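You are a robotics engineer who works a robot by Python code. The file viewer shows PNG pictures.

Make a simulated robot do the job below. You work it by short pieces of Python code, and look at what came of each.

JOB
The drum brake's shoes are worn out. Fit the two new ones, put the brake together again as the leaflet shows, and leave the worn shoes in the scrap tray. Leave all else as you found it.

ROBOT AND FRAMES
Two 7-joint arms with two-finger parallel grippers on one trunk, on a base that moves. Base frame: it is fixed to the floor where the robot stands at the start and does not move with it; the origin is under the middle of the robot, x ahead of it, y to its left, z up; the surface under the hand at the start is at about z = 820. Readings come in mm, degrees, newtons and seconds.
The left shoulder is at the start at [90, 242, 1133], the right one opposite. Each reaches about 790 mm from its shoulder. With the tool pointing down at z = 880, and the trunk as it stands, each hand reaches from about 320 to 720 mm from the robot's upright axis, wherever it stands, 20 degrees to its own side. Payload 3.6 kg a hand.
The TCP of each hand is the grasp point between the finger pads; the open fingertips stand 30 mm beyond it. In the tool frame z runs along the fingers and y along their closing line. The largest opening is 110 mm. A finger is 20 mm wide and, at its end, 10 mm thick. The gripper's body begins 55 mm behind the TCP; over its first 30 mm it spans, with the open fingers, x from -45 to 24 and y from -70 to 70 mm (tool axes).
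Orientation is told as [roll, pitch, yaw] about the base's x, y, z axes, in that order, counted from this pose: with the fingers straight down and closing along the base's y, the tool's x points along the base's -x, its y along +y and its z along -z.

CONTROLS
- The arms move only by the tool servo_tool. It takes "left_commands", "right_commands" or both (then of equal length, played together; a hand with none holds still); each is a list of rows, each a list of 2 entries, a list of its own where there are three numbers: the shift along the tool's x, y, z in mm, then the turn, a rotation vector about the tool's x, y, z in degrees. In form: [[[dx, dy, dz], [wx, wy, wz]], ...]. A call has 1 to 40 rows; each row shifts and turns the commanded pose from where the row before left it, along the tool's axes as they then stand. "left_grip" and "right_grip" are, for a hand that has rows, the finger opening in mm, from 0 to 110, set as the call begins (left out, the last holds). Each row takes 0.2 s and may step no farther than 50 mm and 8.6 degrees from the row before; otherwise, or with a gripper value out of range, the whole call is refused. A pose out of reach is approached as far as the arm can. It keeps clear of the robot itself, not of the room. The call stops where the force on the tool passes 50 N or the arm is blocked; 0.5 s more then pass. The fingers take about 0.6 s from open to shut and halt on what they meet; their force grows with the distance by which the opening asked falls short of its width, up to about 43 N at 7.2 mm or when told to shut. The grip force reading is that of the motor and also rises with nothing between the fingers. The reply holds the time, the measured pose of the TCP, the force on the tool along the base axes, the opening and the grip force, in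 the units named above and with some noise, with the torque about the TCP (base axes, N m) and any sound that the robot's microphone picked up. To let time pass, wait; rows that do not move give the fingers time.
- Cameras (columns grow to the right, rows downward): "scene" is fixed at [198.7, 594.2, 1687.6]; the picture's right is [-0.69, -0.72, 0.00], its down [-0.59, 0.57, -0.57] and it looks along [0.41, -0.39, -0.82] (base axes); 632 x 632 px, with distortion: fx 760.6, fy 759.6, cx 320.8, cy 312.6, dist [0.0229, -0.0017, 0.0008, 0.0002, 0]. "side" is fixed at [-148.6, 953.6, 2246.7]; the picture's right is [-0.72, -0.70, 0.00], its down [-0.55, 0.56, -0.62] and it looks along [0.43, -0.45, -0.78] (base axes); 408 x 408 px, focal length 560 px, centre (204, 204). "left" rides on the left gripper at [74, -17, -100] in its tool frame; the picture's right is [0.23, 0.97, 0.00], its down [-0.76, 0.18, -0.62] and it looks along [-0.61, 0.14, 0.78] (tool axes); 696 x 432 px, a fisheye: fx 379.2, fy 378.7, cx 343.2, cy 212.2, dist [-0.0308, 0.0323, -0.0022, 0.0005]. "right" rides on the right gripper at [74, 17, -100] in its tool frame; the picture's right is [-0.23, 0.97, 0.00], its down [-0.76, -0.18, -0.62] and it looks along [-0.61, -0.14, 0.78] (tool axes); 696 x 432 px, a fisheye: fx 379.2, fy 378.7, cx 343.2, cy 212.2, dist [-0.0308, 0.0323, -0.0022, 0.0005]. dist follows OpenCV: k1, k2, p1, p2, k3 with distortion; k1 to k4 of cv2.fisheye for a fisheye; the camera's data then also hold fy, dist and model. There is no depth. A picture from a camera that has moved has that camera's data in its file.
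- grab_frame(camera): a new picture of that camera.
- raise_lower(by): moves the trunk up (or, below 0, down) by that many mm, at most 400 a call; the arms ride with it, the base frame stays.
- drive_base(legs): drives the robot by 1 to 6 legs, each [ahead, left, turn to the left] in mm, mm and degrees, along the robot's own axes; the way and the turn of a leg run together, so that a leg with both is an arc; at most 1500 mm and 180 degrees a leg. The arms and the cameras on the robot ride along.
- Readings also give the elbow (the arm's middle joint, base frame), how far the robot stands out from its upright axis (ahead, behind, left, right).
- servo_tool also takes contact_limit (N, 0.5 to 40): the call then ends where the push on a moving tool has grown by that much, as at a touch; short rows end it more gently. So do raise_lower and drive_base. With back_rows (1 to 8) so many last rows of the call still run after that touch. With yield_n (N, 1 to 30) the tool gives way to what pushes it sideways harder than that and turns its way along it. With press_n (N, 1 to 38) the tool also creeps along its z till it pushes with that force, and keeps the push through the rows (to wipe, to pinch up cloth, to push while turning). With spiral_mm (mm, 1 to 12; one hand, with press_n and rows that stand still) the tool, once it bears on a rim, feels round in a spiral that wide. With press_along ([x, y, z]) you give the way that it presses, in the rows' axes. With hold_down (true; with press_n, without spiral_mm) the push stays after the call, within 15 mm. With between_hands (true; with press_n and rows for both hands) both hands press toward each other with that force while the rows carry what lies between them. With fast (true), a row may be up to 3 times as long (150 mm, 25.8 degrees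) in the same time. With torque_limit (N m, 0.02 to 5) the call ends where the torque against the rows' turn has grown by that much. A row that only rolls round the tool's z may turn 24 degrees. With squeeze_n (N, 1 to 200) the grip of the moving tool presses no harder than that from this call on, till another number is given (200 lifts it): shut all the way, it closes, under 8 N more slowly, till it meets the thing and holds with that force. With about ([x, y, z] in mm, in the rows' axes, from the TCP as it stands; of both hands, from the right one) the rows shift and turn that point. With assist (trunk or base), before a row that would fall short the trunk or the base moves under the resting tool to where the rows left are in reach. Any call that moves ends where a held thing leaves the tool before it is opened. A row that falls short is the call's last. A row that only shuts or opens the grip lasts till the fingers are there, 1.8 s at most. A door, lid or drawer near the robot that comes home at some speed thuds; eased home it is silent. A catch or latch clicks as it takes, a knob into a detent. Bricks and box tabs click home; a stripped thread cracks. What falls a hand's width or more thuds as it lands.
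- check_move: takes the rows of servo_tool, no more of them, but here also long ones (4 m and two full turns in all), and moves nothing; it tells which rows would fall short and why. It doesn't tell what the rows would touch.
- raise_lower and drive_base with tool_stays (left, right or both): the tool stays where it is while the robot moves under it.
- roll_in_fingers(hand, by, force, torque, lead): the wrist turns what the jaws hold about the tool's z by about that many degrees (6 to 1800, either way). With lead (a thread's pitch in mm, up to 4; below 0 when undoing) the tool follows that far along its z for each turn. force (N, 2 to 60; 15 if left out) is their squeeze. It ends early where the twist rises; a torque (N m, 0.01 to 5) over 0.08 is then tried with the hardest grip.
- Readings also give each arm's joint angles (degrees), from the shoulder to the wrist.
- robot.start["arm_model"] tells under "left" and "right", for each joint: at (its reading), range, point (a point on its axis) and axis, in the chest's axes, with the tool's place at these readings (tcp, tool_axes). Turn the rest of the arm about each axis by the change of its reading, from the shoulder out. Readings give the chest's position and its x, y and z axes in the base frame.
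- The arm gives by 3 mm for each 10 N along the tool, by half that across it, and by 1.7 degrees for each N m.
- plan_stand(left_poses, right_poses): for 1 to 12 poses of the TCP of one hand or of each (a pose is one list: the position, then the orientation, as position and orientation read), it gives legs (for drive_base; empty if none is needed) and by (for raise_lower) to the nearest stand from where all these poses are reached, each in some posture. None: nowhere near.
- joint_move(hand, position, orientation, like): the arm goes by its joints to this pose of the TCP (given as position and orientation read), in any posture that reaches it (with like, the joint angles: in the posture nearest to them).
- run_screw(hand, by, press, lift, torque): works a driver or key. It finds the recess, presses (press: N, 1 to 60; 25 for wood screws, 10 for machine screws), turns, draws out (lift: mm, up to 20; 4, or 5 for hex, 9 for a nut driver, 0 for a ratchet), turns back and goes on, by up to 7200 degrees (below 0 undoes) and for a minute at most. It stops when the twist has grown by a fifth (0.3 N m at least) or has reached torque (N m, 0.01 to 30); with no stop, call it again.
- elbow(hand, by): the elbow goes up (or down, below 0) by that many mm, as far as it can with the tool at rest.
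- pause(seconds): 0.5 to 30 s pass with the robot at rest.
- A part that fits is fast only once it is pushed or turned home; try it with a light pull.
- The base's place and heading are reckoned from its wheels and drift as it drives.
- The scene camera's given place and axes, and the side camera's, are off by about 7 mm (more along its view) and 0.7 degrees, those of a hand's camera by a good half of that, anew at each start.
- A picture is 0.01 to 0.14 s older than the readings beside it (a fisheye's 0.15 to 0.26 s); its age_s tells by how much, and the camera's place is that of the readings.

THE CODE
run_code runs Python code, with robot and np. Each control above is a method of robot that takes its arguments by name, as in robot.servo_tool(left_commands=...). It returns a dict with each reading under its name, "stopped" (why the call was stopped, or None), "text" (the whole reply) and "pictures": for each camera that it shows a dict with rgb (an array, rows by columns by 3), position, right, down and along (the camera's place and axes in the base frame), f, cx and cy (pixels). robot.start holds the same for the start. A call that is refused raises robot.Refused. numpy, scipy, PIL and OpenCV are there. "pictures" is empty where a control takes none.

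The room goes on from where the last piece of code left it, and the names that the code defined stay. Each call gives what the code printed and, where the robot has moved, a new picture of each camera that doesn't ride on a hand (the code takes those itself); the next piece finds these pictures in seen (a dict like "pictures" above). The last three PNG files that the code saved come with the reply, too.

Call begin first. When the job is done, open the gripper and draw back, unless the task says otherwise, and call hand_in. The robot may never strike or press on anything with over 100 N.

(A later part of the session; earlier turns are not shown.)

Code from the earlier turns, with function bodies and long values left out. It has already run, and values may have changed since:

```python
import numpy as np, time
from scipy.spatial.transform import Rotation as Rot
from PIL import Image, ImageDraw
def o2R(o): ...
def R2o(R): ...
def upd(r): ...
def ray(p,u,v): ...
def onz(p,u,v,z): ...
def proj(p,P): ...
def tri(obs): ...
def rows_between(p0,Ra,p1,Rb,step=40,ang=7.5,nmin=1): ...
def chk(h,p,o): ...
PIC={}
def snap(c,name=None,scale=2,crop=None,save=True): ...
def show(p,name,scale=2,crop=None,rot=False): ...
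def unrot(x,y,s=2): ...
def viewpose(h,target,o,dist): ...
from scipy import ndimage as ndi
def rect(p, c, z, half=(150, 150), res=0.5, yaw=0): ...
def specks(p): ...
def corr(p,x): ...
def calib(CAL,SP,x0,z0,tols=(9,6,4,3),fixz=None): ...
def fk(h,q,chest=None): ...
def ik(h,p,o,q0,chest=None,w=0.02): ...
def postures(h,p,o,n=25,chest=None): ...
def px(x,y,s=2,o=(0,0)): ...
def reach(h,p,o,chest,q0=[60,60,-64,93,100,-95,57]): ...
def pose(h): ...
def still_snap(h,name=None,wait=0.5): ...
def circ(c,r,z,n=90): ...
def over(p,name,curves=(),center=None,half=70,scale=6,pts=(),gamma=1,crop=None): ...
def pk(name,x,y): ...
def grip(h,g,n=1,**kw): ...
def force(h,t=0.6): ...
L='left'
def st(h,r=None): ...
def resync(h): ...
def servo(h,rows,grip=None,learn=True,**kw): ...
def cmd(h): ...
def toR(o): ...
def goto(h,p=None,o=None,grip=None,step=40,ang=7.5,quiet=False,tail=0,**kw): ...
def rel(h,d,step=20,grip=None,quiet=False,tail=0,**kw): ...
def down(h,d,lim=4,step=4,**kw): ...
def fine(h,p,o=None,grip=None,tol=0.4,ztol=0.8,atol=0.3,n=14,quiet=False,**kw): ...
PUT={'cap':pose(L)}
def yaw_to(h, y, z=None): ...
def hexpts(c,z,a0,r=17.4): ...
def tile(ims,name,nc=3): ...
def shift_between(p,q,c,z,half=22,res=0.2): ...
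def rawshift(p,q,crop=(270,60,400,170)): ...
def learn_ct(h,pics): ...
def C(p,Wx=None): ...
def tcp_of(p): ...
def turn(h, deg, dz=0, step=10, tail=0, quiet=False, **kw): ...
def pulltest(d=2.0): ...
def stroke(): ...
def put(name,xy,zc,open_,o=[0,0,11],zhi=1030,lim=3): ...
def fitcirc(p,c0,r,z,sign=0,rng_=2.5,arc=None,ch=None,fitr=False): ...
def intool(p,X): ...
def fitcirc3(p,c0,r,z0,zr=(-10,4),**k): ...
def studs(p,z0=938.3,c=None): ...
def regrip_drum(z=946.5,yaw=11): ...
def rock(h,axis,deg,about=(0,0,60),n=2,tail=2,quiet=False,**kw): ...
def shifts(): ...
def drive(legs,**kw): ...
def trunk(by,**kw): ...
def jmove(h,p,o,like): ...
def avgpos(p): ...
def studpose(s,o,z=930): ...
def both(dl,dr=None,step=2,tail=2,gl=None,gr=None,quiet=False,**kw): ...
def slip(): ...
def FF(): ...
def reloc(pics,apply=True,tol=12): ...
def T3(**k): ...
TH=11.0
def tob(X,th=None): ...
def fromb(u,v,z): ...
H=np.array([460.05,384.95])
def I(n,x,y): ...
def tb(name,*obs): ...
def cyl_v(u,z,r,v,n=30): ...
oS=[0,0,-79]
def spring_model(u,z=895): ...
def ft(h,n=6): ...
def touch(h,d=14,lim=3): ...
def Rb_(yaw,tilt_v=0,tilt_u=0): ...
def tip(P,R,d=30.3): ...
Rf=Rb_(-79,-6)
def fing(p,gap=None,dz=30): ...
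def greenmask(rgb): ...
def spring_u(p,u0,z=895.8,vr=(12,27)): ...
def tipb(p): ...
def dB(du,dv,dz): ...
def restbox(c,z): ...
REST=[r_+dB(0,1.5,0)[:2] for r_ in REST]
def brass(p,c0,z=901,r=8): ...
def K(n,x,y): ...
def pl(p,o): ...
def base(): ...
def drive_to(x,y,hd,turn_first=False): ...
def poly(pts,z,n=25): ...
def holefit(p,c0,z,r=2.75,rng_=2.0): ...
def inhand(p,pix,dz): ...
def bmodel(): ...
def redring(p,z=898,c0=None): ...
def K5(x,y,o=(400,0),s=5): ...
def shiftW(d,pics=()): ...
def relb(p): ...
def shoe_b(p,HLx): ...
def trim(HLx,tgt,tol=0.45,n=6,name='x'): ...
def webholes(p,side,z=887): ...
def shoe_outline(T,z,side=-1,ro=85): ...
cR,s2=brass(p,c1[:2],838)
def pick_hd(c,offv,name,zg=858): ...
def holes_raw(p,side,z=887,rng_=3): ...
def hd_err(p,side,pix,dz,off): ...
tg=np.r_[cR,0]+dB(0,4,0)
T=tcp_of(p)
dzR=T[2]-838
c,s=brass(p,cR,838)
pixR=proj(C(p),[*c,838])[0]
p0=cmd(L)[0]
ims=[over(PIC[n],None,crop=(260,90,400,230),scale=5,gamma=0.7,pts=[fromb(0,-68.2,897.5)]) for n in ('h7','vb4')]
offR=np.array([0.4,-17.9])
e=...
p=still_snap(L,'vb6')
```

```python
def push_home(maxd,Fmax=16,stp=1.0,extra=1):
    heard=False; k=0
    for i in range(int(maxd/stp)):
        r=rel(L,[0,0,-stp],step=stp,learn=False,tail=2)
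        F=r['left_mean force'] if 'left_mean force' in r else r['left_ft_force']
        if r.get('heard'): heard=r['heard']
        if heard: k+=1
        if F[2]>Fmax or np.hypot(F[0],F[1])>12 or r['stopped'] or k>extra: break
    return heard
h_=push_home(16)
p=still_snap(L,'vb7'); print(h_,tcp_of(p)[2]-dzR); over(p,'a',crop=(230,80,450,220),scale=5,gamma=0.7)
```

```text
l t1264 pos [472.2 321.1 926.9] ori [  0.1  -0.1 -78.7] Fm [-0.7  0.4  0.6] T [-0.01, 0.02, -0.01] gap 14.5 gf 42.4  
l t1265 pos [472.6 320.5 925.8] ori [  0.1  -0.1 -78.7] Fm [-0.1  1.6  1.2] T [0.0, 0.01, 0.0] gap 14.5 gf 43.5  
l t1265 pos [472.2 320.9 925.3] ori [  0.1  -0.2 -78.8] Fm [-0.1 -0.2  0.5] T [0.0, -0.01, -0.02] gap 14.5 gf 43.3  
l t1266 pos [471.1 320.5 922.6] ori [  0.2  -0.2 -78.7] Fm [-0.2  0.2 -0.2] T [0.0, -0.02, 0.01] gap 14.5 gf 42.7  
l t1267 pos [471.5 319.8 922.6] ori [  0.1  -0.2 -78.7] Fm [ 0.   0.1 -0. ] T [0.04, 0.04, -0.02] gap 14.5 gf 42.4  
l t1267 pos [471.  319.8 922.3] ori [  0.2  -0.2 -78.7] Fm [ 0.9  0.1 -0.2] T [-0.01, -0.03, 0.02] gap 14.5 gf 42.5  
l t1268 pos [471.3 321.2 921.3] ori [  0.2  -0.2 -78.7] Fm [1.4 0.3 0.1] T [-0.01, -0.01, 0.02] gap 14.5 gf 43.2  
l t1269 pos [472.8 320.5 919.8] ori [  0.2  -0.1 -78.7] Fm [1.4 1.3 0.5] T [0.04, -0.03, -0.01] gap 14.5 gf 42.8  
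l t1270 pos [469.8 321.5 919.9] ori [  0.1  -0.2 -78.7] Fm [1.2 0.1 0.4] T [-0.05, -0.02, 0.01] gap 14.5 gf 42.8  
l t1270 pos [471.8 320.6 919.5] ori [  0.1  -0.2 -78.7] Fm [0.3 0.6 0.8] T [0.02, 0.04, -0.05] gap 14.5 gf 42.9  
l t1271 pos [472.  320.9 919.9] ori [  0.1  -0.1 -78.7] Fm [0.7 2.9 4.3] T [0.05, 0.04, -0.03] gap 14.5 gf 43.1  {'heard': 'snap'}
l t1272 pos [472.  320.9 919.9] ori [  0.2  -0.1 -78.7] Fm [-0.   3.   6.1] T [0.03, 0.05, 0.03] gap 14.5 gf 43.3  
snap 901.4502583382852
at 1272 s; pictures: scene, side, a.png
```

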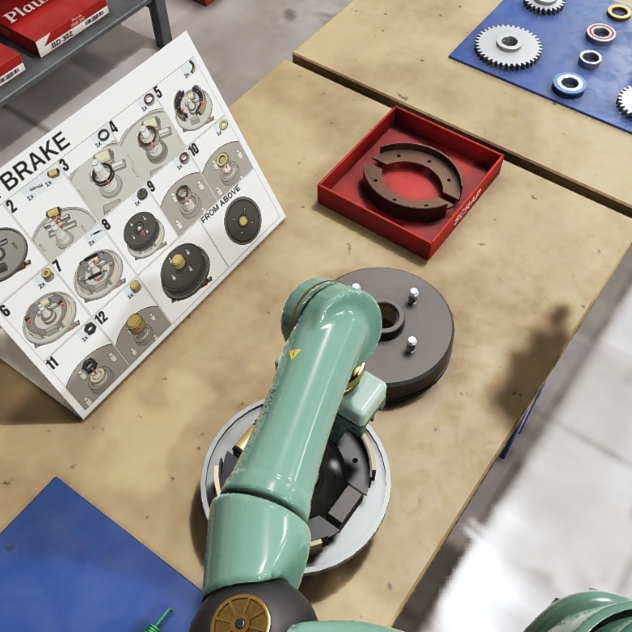

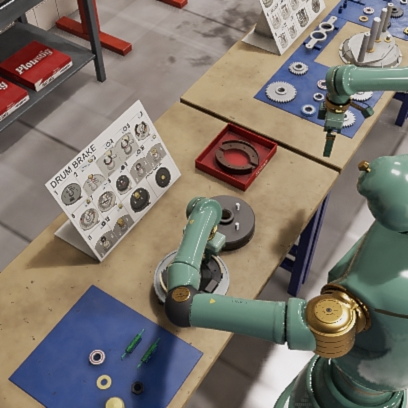

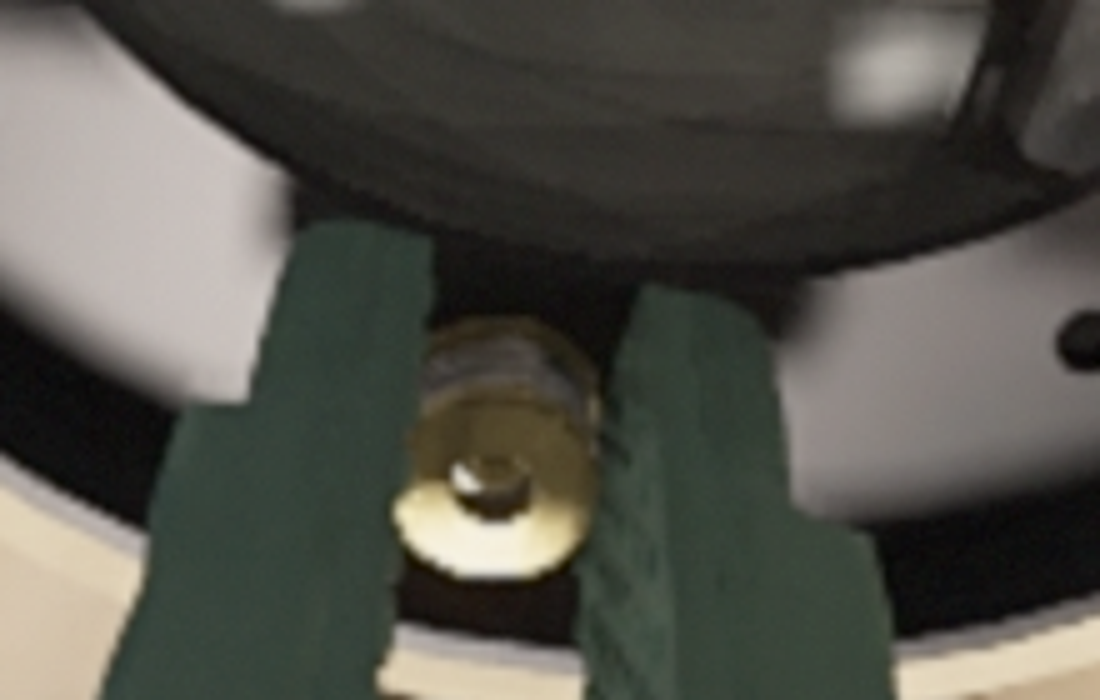

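```python
rel(L,[0,0,1.0],learn=False,tail=2,quiet=True)
grip(L,22,n=3); resync(L); rel(L,[0,0,25],step=5,quiet=True,contact_limit=5)
p0=cmd(L)[0]; goto(L,[p0[0],p0[1],1010],quiet=True,tail=1)
goto(L,fromb(0,55,1010),oS,grip=100,tail=1,quiet=True); p=still_snap(L,'u4')
print(holes_raw(p,1),holes_raw(p,-1),relb(p))
im=rect(C(p),H,887,half=(110,110),res=0.2,yaw=11); Image.fromarray((255*(im/255.)**0.7).astype(np.uint8)).save('a.png')
for n in ['sp%d'%i for i in range(10)]+['sprF_put','sprN_put']:
    if n in PIC: print(n,tipb(PIC[n]),PIC[n]['gap'],R2o(PIC[n]['R']))
print(REST, PUT['sprF'][0],PUT['sprN'][0])
tile([over(PIC[n],None,crop=(250,0,430,290),scale=3,gamma=0.7) for n in ('sp4','sp5','sp8')],'b')
```

```text
l t1275 pos [471.8 320.9 919.9] ori [  0.    0.  -78.7] Fm [-0.2  0.1  0.1] T [0.01, 0.01, -0.03] gap 21.6 gf 0.1  
[[ 45.32  50.11   5.71]
 [-45.64  50.93   6.82]] [[ 43.43 -51.01   5.22]
 [-47.58 -50.95   5.87]] (array([   1.5 ,   57.01, 1010.8 ]), array([-0.86, -0.03,  0.  ]), 36)
sp0 [-46.29  -0.47 914.37] 17.6 [ -0.1    0.1  -78.86]
sp1 [-44.48   0.4  896.07] 17.3 [ -0.1    0.1  -78.86]
sp2 [ 45.98  -0.39 912.72] 15.3 [  5.9    0.2  -78.96]
sp3 [ 45.95  -0.64 895.01] 15.3 [  5.9    0.3  -79.06]
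sp4 [ 45.24   0.44 894.74] 11.3 [  6.2    0.   -79.06]
sp5 [ 45.6    0.12 898.23] 11.3 [  5.9    0.1  -79.06]
sp6 [ 46.15  -0.19 912.93] 11.3 [  5.9    0.1  -79.06]
sp7 [-46.86  -1.65 893.98] 14.8 [ -7.1   -0.1  -78.76]
sp8 [-46.02   0.9  893.73] 11.8 [ -7.    -0.1  -78.86]
sp9 [-46.44  -0.02 910.28] 11.5 [ -6.9   -0.1  -78.96]
[array([395.91, 612.67]), array([445.11, 621.77])] [442.14 622.36 870.72] [392.69 612.74 871.23]
at 1279 s; pictures: scene, side, a.png, b.png
```

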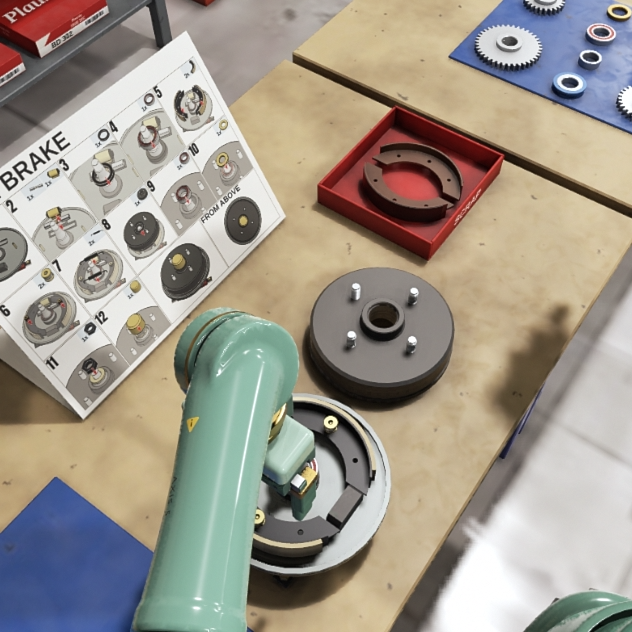

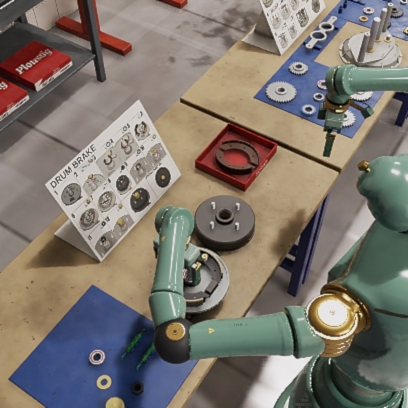

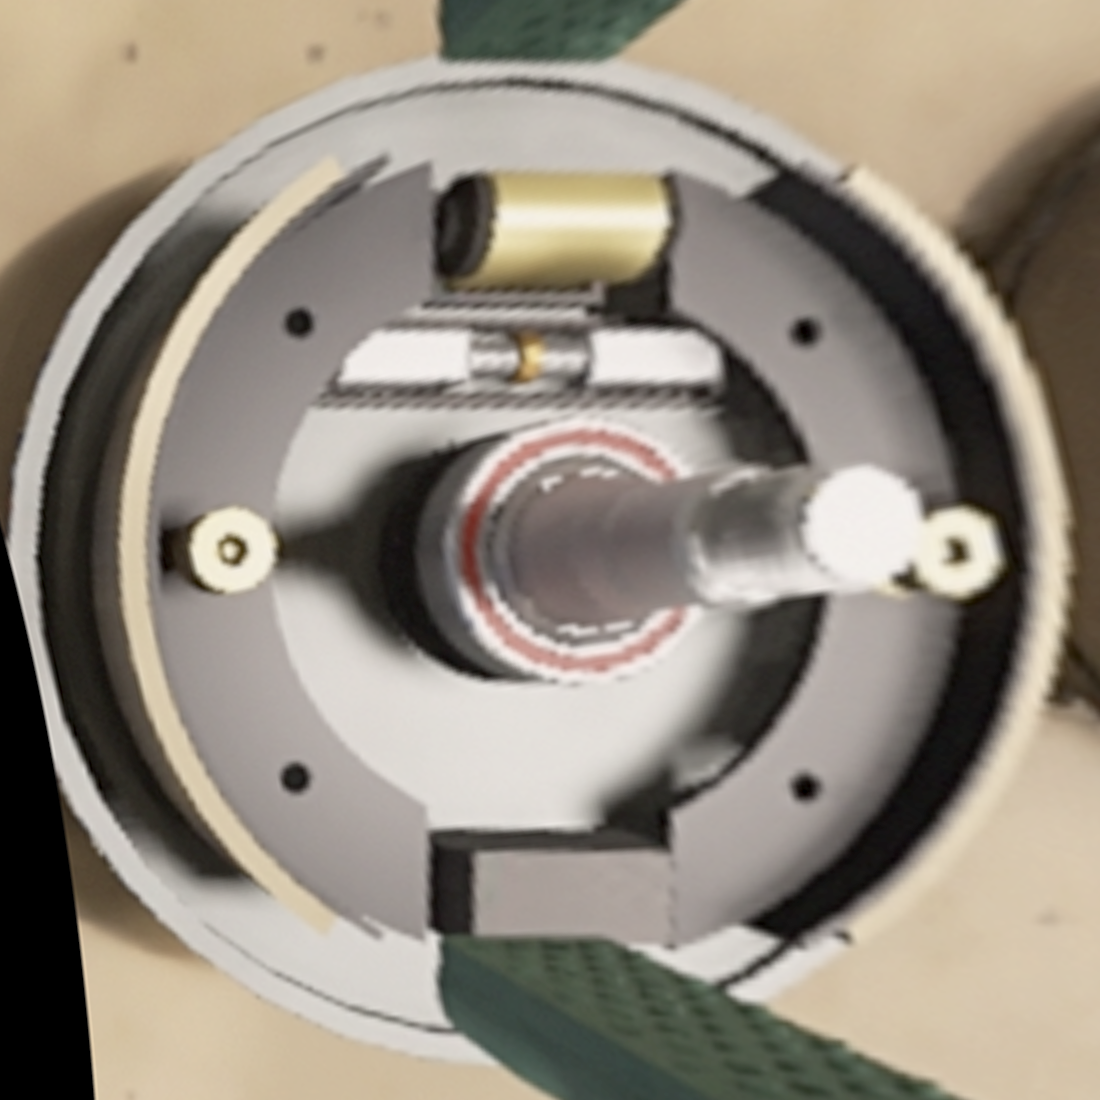

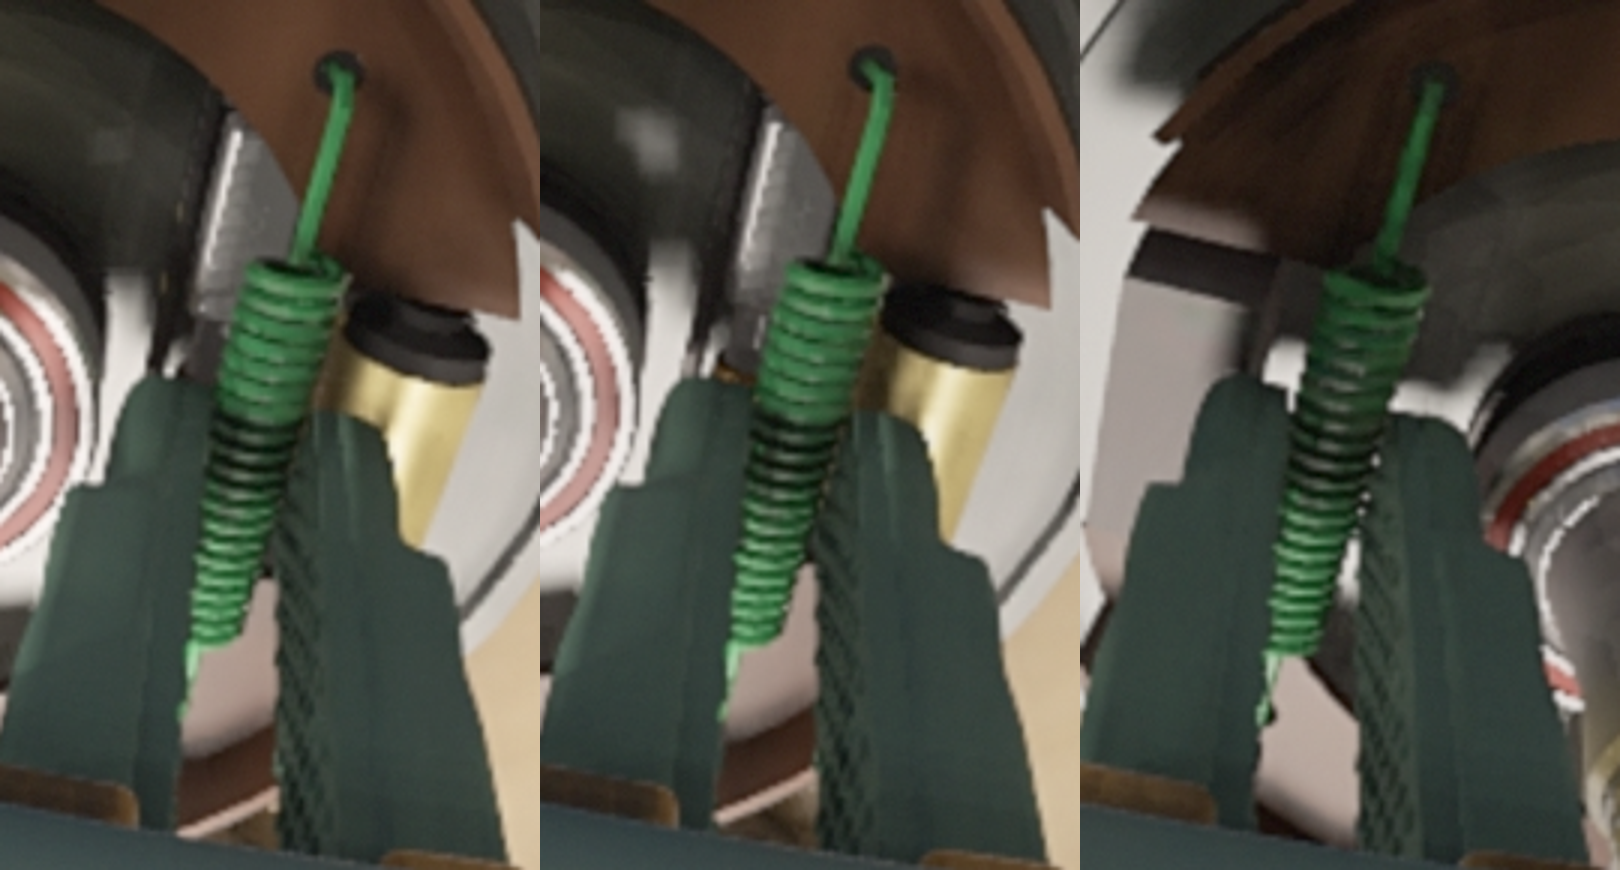

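```python
def mid(): return (REST[0]+REST[1])/2
m_=mid()
goto(L,[*(m_+dB(0,25,0)[:2]),1005],oS,grip=100,quiet=True,tail=1)
goto(L,[*(m_+dB(-17,25,0)[:2]),915],oS,step=25,quiet=True,tail=1); pa=still_snap(L,'x0')
goto(L,[*(m_+dB(-17,-45,0)[:2]),915],oS,step=25,quiet=True,tail=1); pb=still_snap(L,'x1')
goto(L,[*(m_+dB(-10,0,0)[:2]),925],[0,0,11],step=25,quiet=True,tail=1); pc=still_snap(L,'x2')
show(pa,'a'); show(pb,'b'); show(pc,'c')
```

```text
at 1288 s; pictures: scene, side, a.png, b.png, c.png
```

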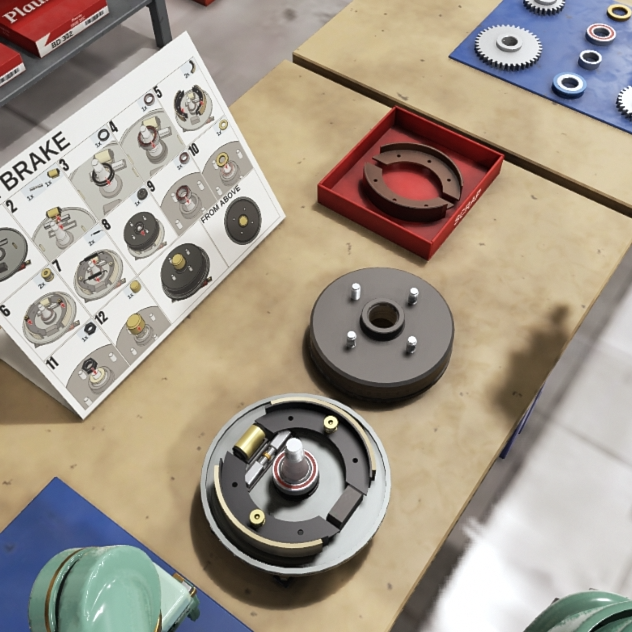

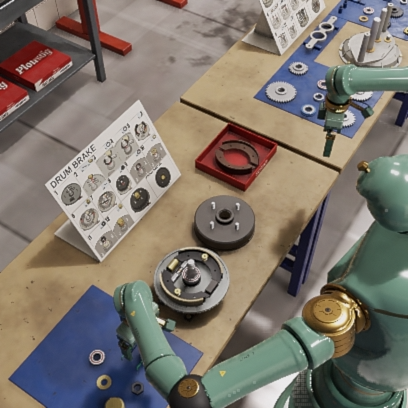

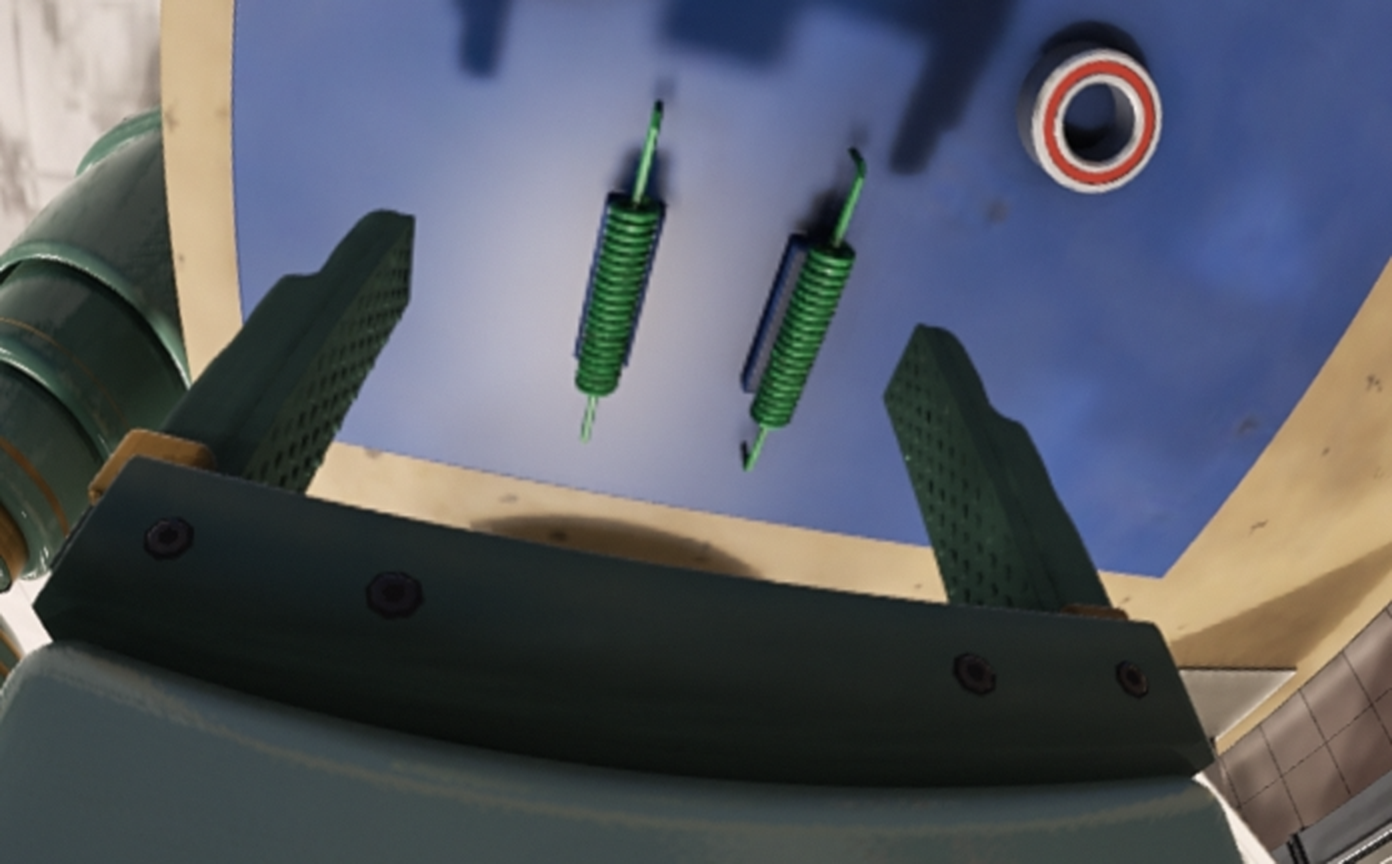

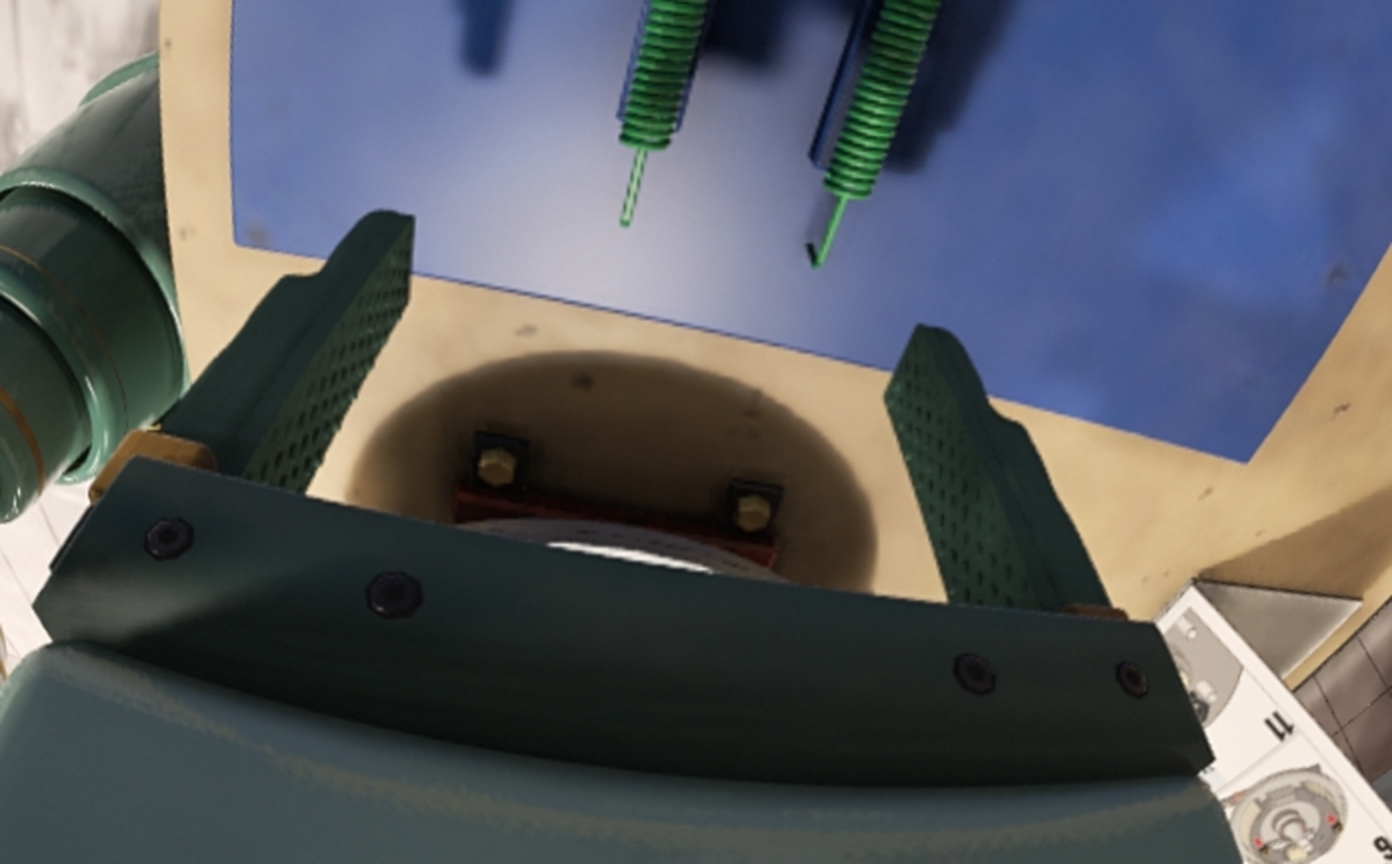

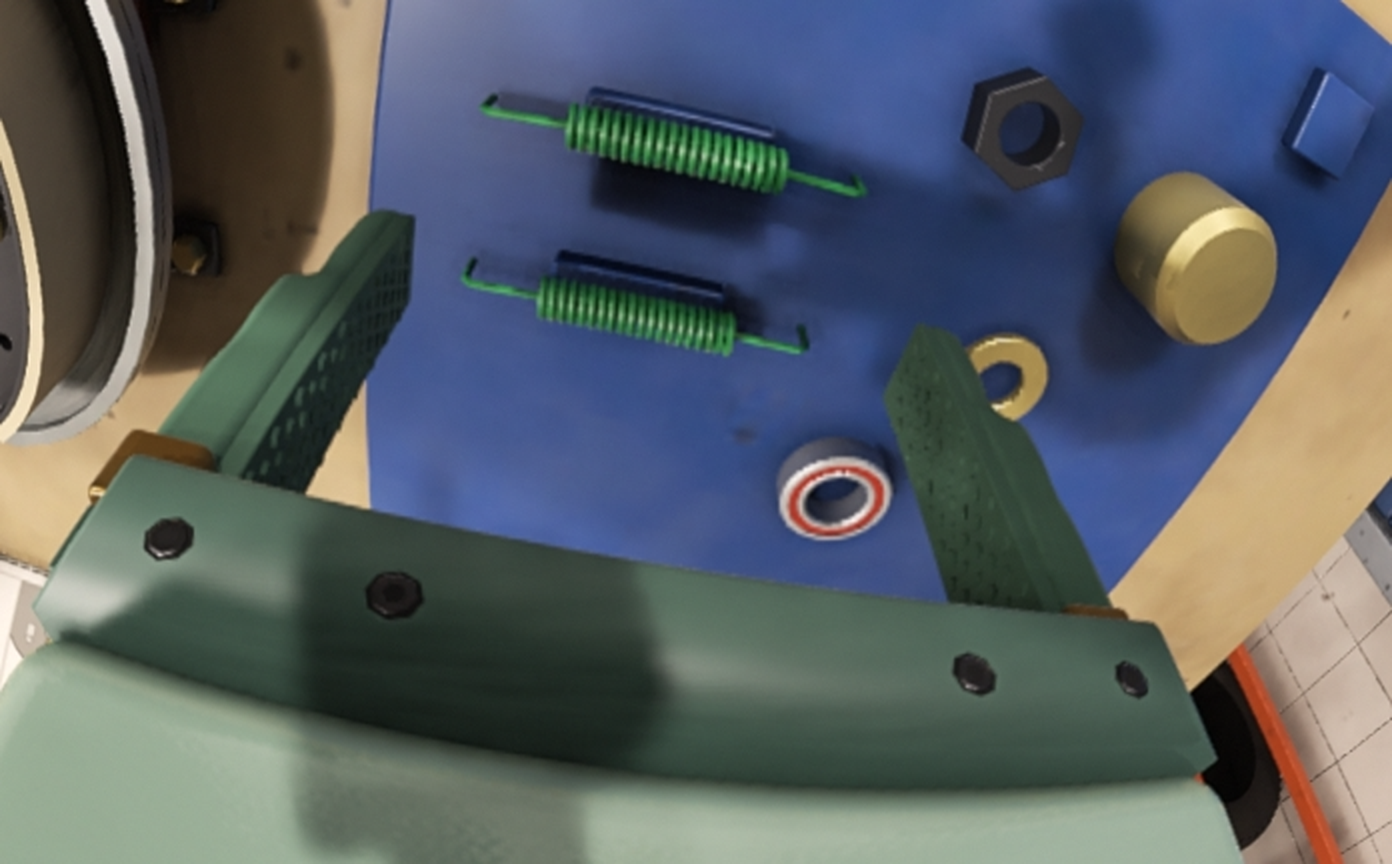

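```python
def gness(p):
    a=p['rgb'].astype(float); return (a[...,1]-np.maximum(a[...,0],a[...,2])*0.5-np.minimum(a[...,0],a[...,2])*0.5-0.0)/(a.sum(2)/3+12)
def gmap(p):
    a=p['rgb'].astype(float); return np.clip((a[...,1]-np.maximum(a[...,0],a[...,2]))/(a.sum(2)/3+10)+0.12,0,0.5)*2
def sp_pts(w,n=8):
    # w: x,y,z,yaw(of +v axis rel. brake),pitch,roll,a,h
    R=Rot.from_euler('z',TH+w[3],degrees=True).as_matrix()@Rot.from_euler('xy',[w[4],w[5]],degrees=True).as_matrix()
    a,h=w[6],w[7]; P=[];N=[]
    for s in (1,-1):
        P+=[[0,s*t,0] for t in np.linspace(32,a-1,n)]+[[0,s*a,-t] for t in np.linspace(1.5,h-0.8,n)]
    return np.array(P)@R.T+w[:3],R
from scipy.optimize import minimize
ims=[]
for n in ('x0','x2','v2'):
    p=PIC[n]
    for k in (0,1):
        for s in (1,-1):
            w=np.r_[REST[k],841.5,0,0,0,50.5,15]; P,_=sp_pts(w)
            c=w[:3]+dB(0,s*48,-5); u,v=proj(C(p),c)[0]
            ims.append(over(p,None,[P],crop=(int(u-20),int(v-20),int(u+20),int(v+20)),scale=9,gamma=0.7))
tile(ims,'a',4)
```

```text
at 1288 s; pictures: a.png
```

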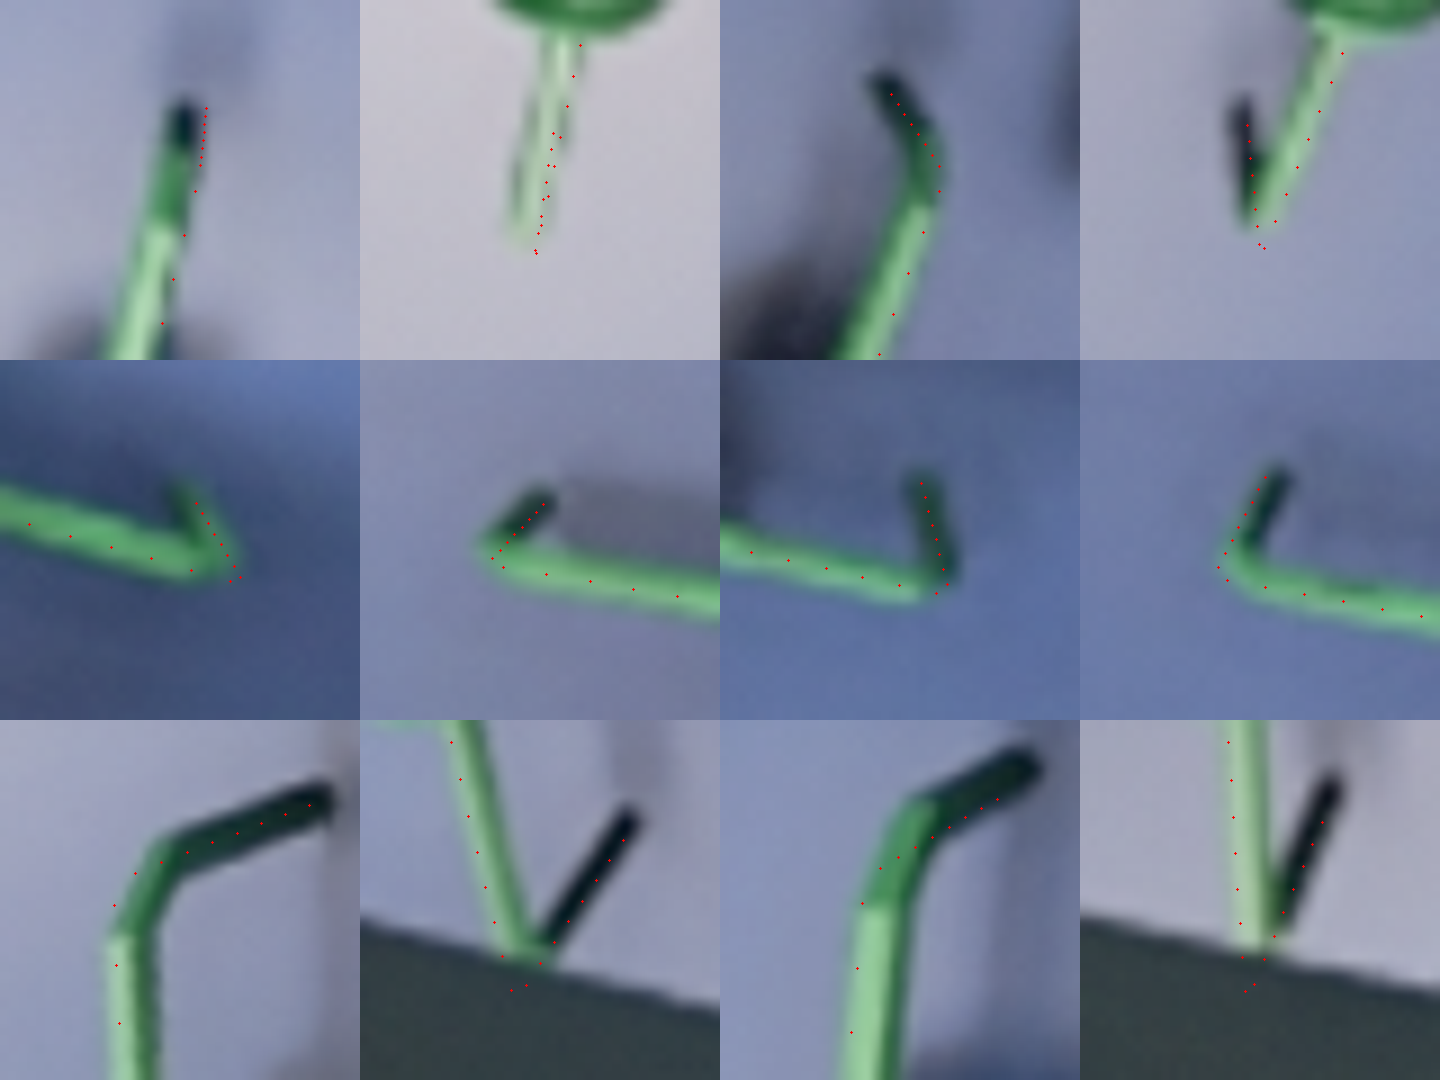

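```python
def sp_model(w):
    R=Rot.from_euler('z',TH+w[3],degrees=True).as_matrix()@Rot.from_euler('xy',[w[4],w[5]],degrees=True).as_matrix()
    out=[]
    for s in (1,-1):
        out.append(np.array([[0,s*t,0] for t in np.linspace(31,46,8)]+[[0,s*48.3,-1.3]]+[[0,s*50.5,-t] for t in np.linspace(3.5,16,7)])@R.T+w[:3])
    out.append(np.array([[s*5.8,t,0] for s in (1,-1) for t in np.linspace(-28.5,28.5,15)])@R.T+w[:3])
    return out,R
def sp_fit(p,w0,sides=(0,1)):
    q=C(p); a=q['rgb'].astype(float); g=ndi.gaussian_filter(np.clip((a[...,1]-(a[...,0]+a[...,2])/2)/(a.sum(2)/3+10),0,0.45),0.8)
    w0=np.array(w0,float)
    def W_(x): w=w0.copy(); w[:3]+=dB(x[0],x[1],0); w[3]+=x[2]; return w
    def sm(P):
        uv=proj(q,P); return ndi.map_coordinates(g,[uv[:,1],uv[:,0]],order=1,mode='nearest')
    def f(x):
        m,R=sp_model(W_(x)); c=0
        for i in sides:
            s=(1,-1)[i]; c-=sm(m[i]).mean()
            c+=0.5*sm(np.array([[0,s*t,z] for t in (52.5,53.5) for z in(-3,-6)])@R.T+W_(x)[:3]).mean()*(i==0)
        return c
    best=min((f([i,j,0]),i,j) for i in np.arange(-4,4.1,.5) for j in np.arange(-3,3.1,1))
    x0=np.array([best[1],best[2],0.]); s=minimize(f,x0,method='Nelder-Mead',options=dict(xatol=0.02,fatol=1e-5,initial_simplex=np.vstack([x0,x0+0.5*np.eye(3)])))
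    return W_(s.x),-s.fun
goto(L,[*(REST[1]+dB(-3,0,0)[:2]),930],Rf,grip=24,quiet=True,tail=1)
goto(L,tip([*REST[1],862],Rf),Rf,step=15,tail=1)
p=still_snap(L,'y0'); w,s=sp_fit(p,np.r_[REST[1],841.5,0,0,0]); print(w,s,tob(w[:3])-tipb(p))
over(p,'a',sp_model(w)[0],crop=(250,0,430,290),scale=4,gamma=0.8)
```

```text
l t1292 pos [442.1 621.5 891.9] ori [  6.1   0.1 -79.1] F [ 0.7 -0.1  0. ] T [0.01, -0.03, 0.02] gap 23.7 gf 0.0  
[444.86 622.75 841.5    0.02   0.     0.  ] 0.6614467471208849 [ -0.13   1.66 -20.19]
at 1293 s; pictures: scene, side, a.png
```

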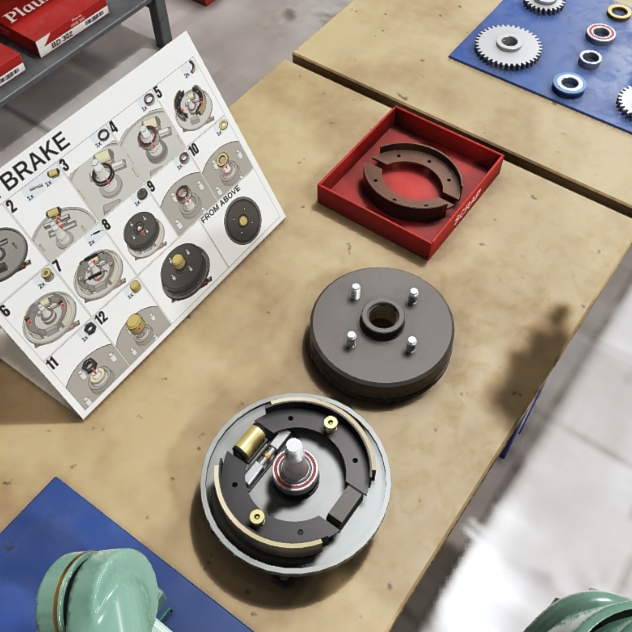

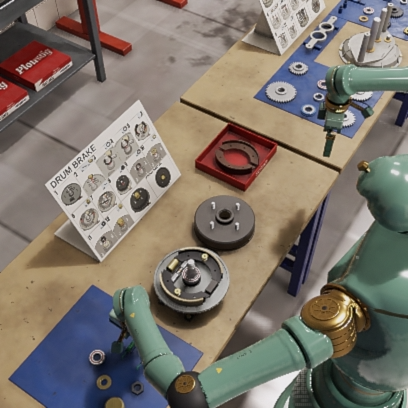

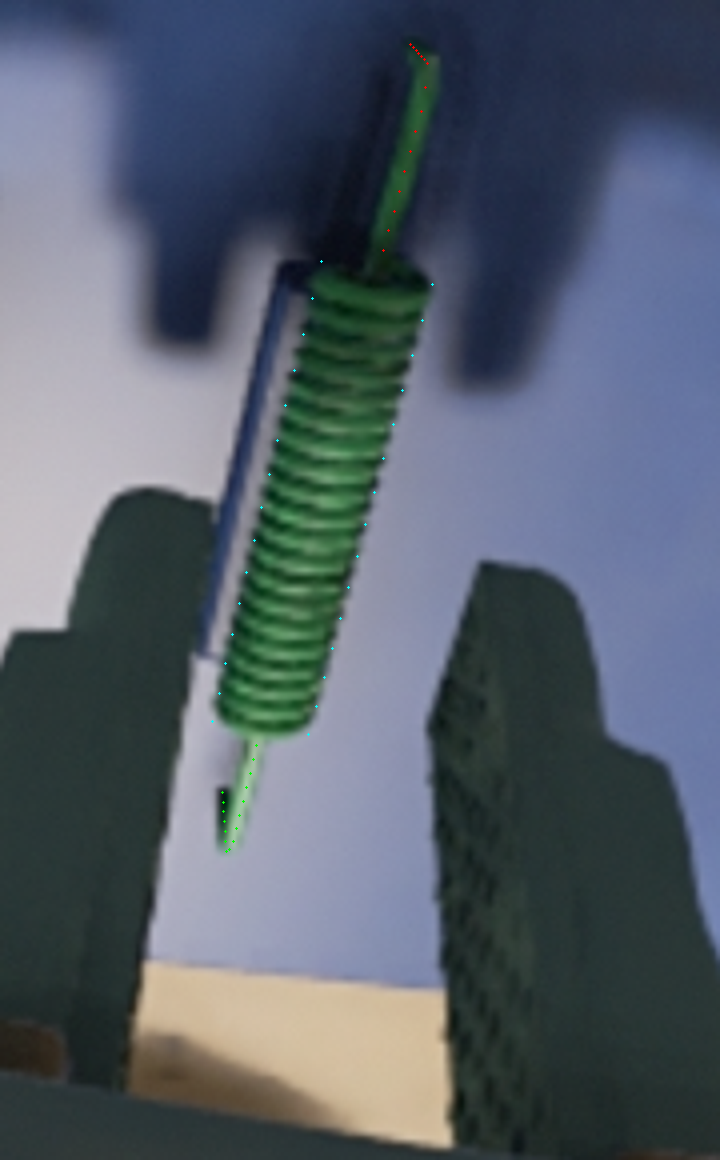

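```python
d=tob(w[:3])-tipb(p)
rel(L,dB(d[0],0.7*d[1],-10),step=5,grip=17,learn=False,quiet=True,tail=1)
p=still_snap(L,'y1'); w,s=sp_fit(p,w); d=tob(w[:3])-tipb(p); print(w,s,d)
assert s>0.4
rel(L,dB(0.7*d[0],0.7*d[1],0),learn=False,quiet=True)
r=down(L,-d[2]+1.2,3,2,learn=False); force(L)
p=still_snap(L,'y2'); w,s=sp_fit(p,w,sides=(0,)); d=tob(w[:3])-tipb(p); print(w,s,d)
tile([over(p,None,sp_model(w)[0],crop=(250,0,430,290),scale=4,gamma=0.8),over(PIC['sp3'],None,crop=(250,0,430,290),scale=4,gamma=0.8)],'a',2)
```

```text
[444.74 623.1  841.5    0.16   0.     0.  ] 0.6606183251543896 [  0.53   1.32 -10.34]
l t1296 pos [442.9 622.3 871.8] ori [  6.1   0.1 -79.1] F [-0.4 -0.1 -0.6] T [0.01, 0.05, -0.01] gap 16.7 gf 0.0  
l t1297 pos [443.3 622.4 871.3] ori [  6.1   0.1 -79.1] Fm [-0.  -0.1  0. ] T [-0.01, -0.03, 0.0] gap 16.7 gf 0.1  
[444.25 622.22 841.5   -2.08   0.     0.  ] 0.4405653997350912 [-2.29 -0.33 -0.09]
at 1297 s; pictures: scene, side, a.png
```

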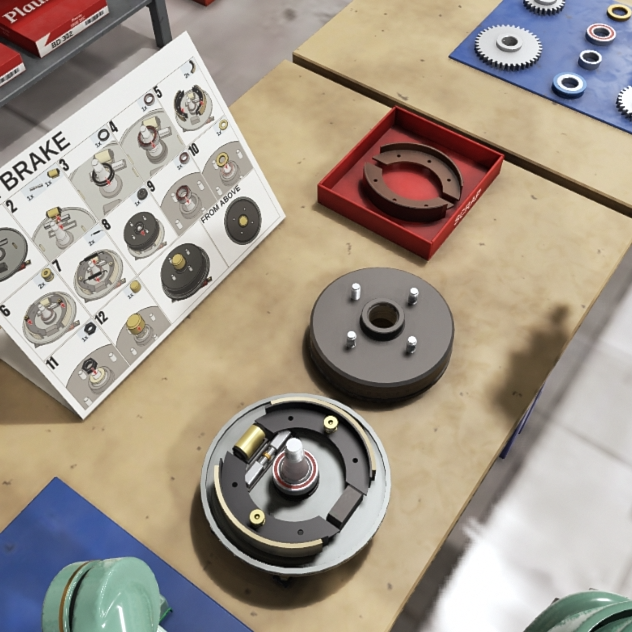

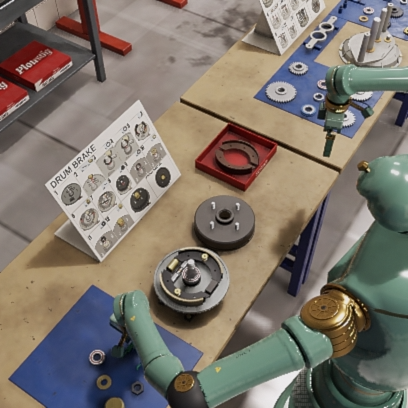

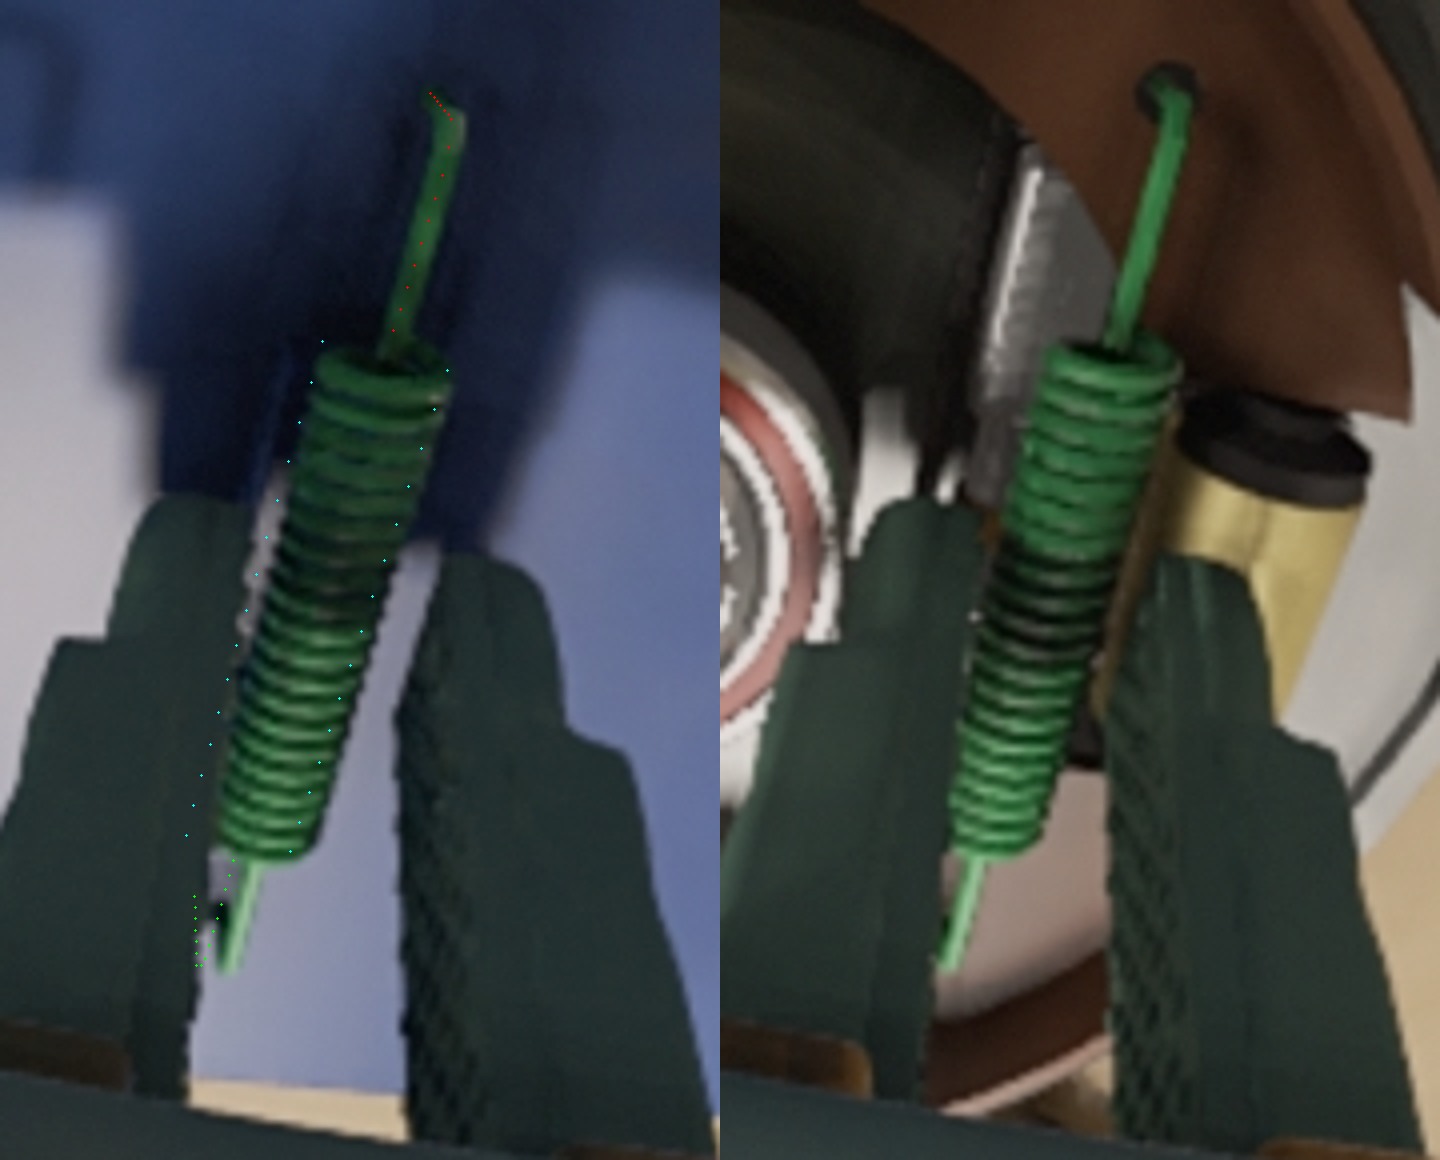

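```python
r=rel(L,dB(-0.6,-1.2,-1.8),step=1,learn=False,contact_limit=3,tail=1)
p=still_snap(L,'y3'); print(tipb(p))
grip(L,13,n=2); grip(L,0,n=6)
p=still_snap(L,'y4'); print(tipb(p))
r=rel(L,[0,0,22],step=3,learn=False,contact_limit=6); force(L)
p=still_snap(L,'y5'); print(tipb(p))
tile([over(PIC[n],None,crop=(250,0,430,290),scale=3,gamma=0.8) for n in ('y4','y5','sp6')],'a',3)
```

```text
l t1298 pos [441.4 621.3 869.4] ori [  6.1   0.1 -79.1] F [-0.3 -0.7 -0.7] T [0.02, 0.0, 0.02] gap 16.7 gf 0.0  
[ 29.62 235.64 840.09]
l t1299 pos [441.3 619.1 868.3] ori [  6.1   0.1 -79.1] Fm [ 0.3 -0.1  0.2] T [0.02, 0.0, 0.02] gap 12.8 gf 0.4  
l t1301 pos [442.1 619.8 870.4] ori [  6.    0.1 -79.1] Fm [-0.2 -0.2  0.1] T [0.0, 0.02, -0.04] gap 11.8 gf 43.2  
[ 29.88 234.38 840.66]
l t1303 pos [442.7 621.  889.9] ori [  6.    0.1 -79.1] F [-0.6  0.  -0.2] T [0.02, 0.02, 0.01] gap 11.8 gf 43.1  
l t1304 pos [442.6 620.2 892. ] ori [  6.    0.1 -79.1] Fm [-0.2  0.1 -0.3] T [0.03, 0.0, -0.01] gap 11.8 gf 42.8  
[ 31.54 234.95 861.36]
at 1305 s; pictures: scene, side, a.png
```

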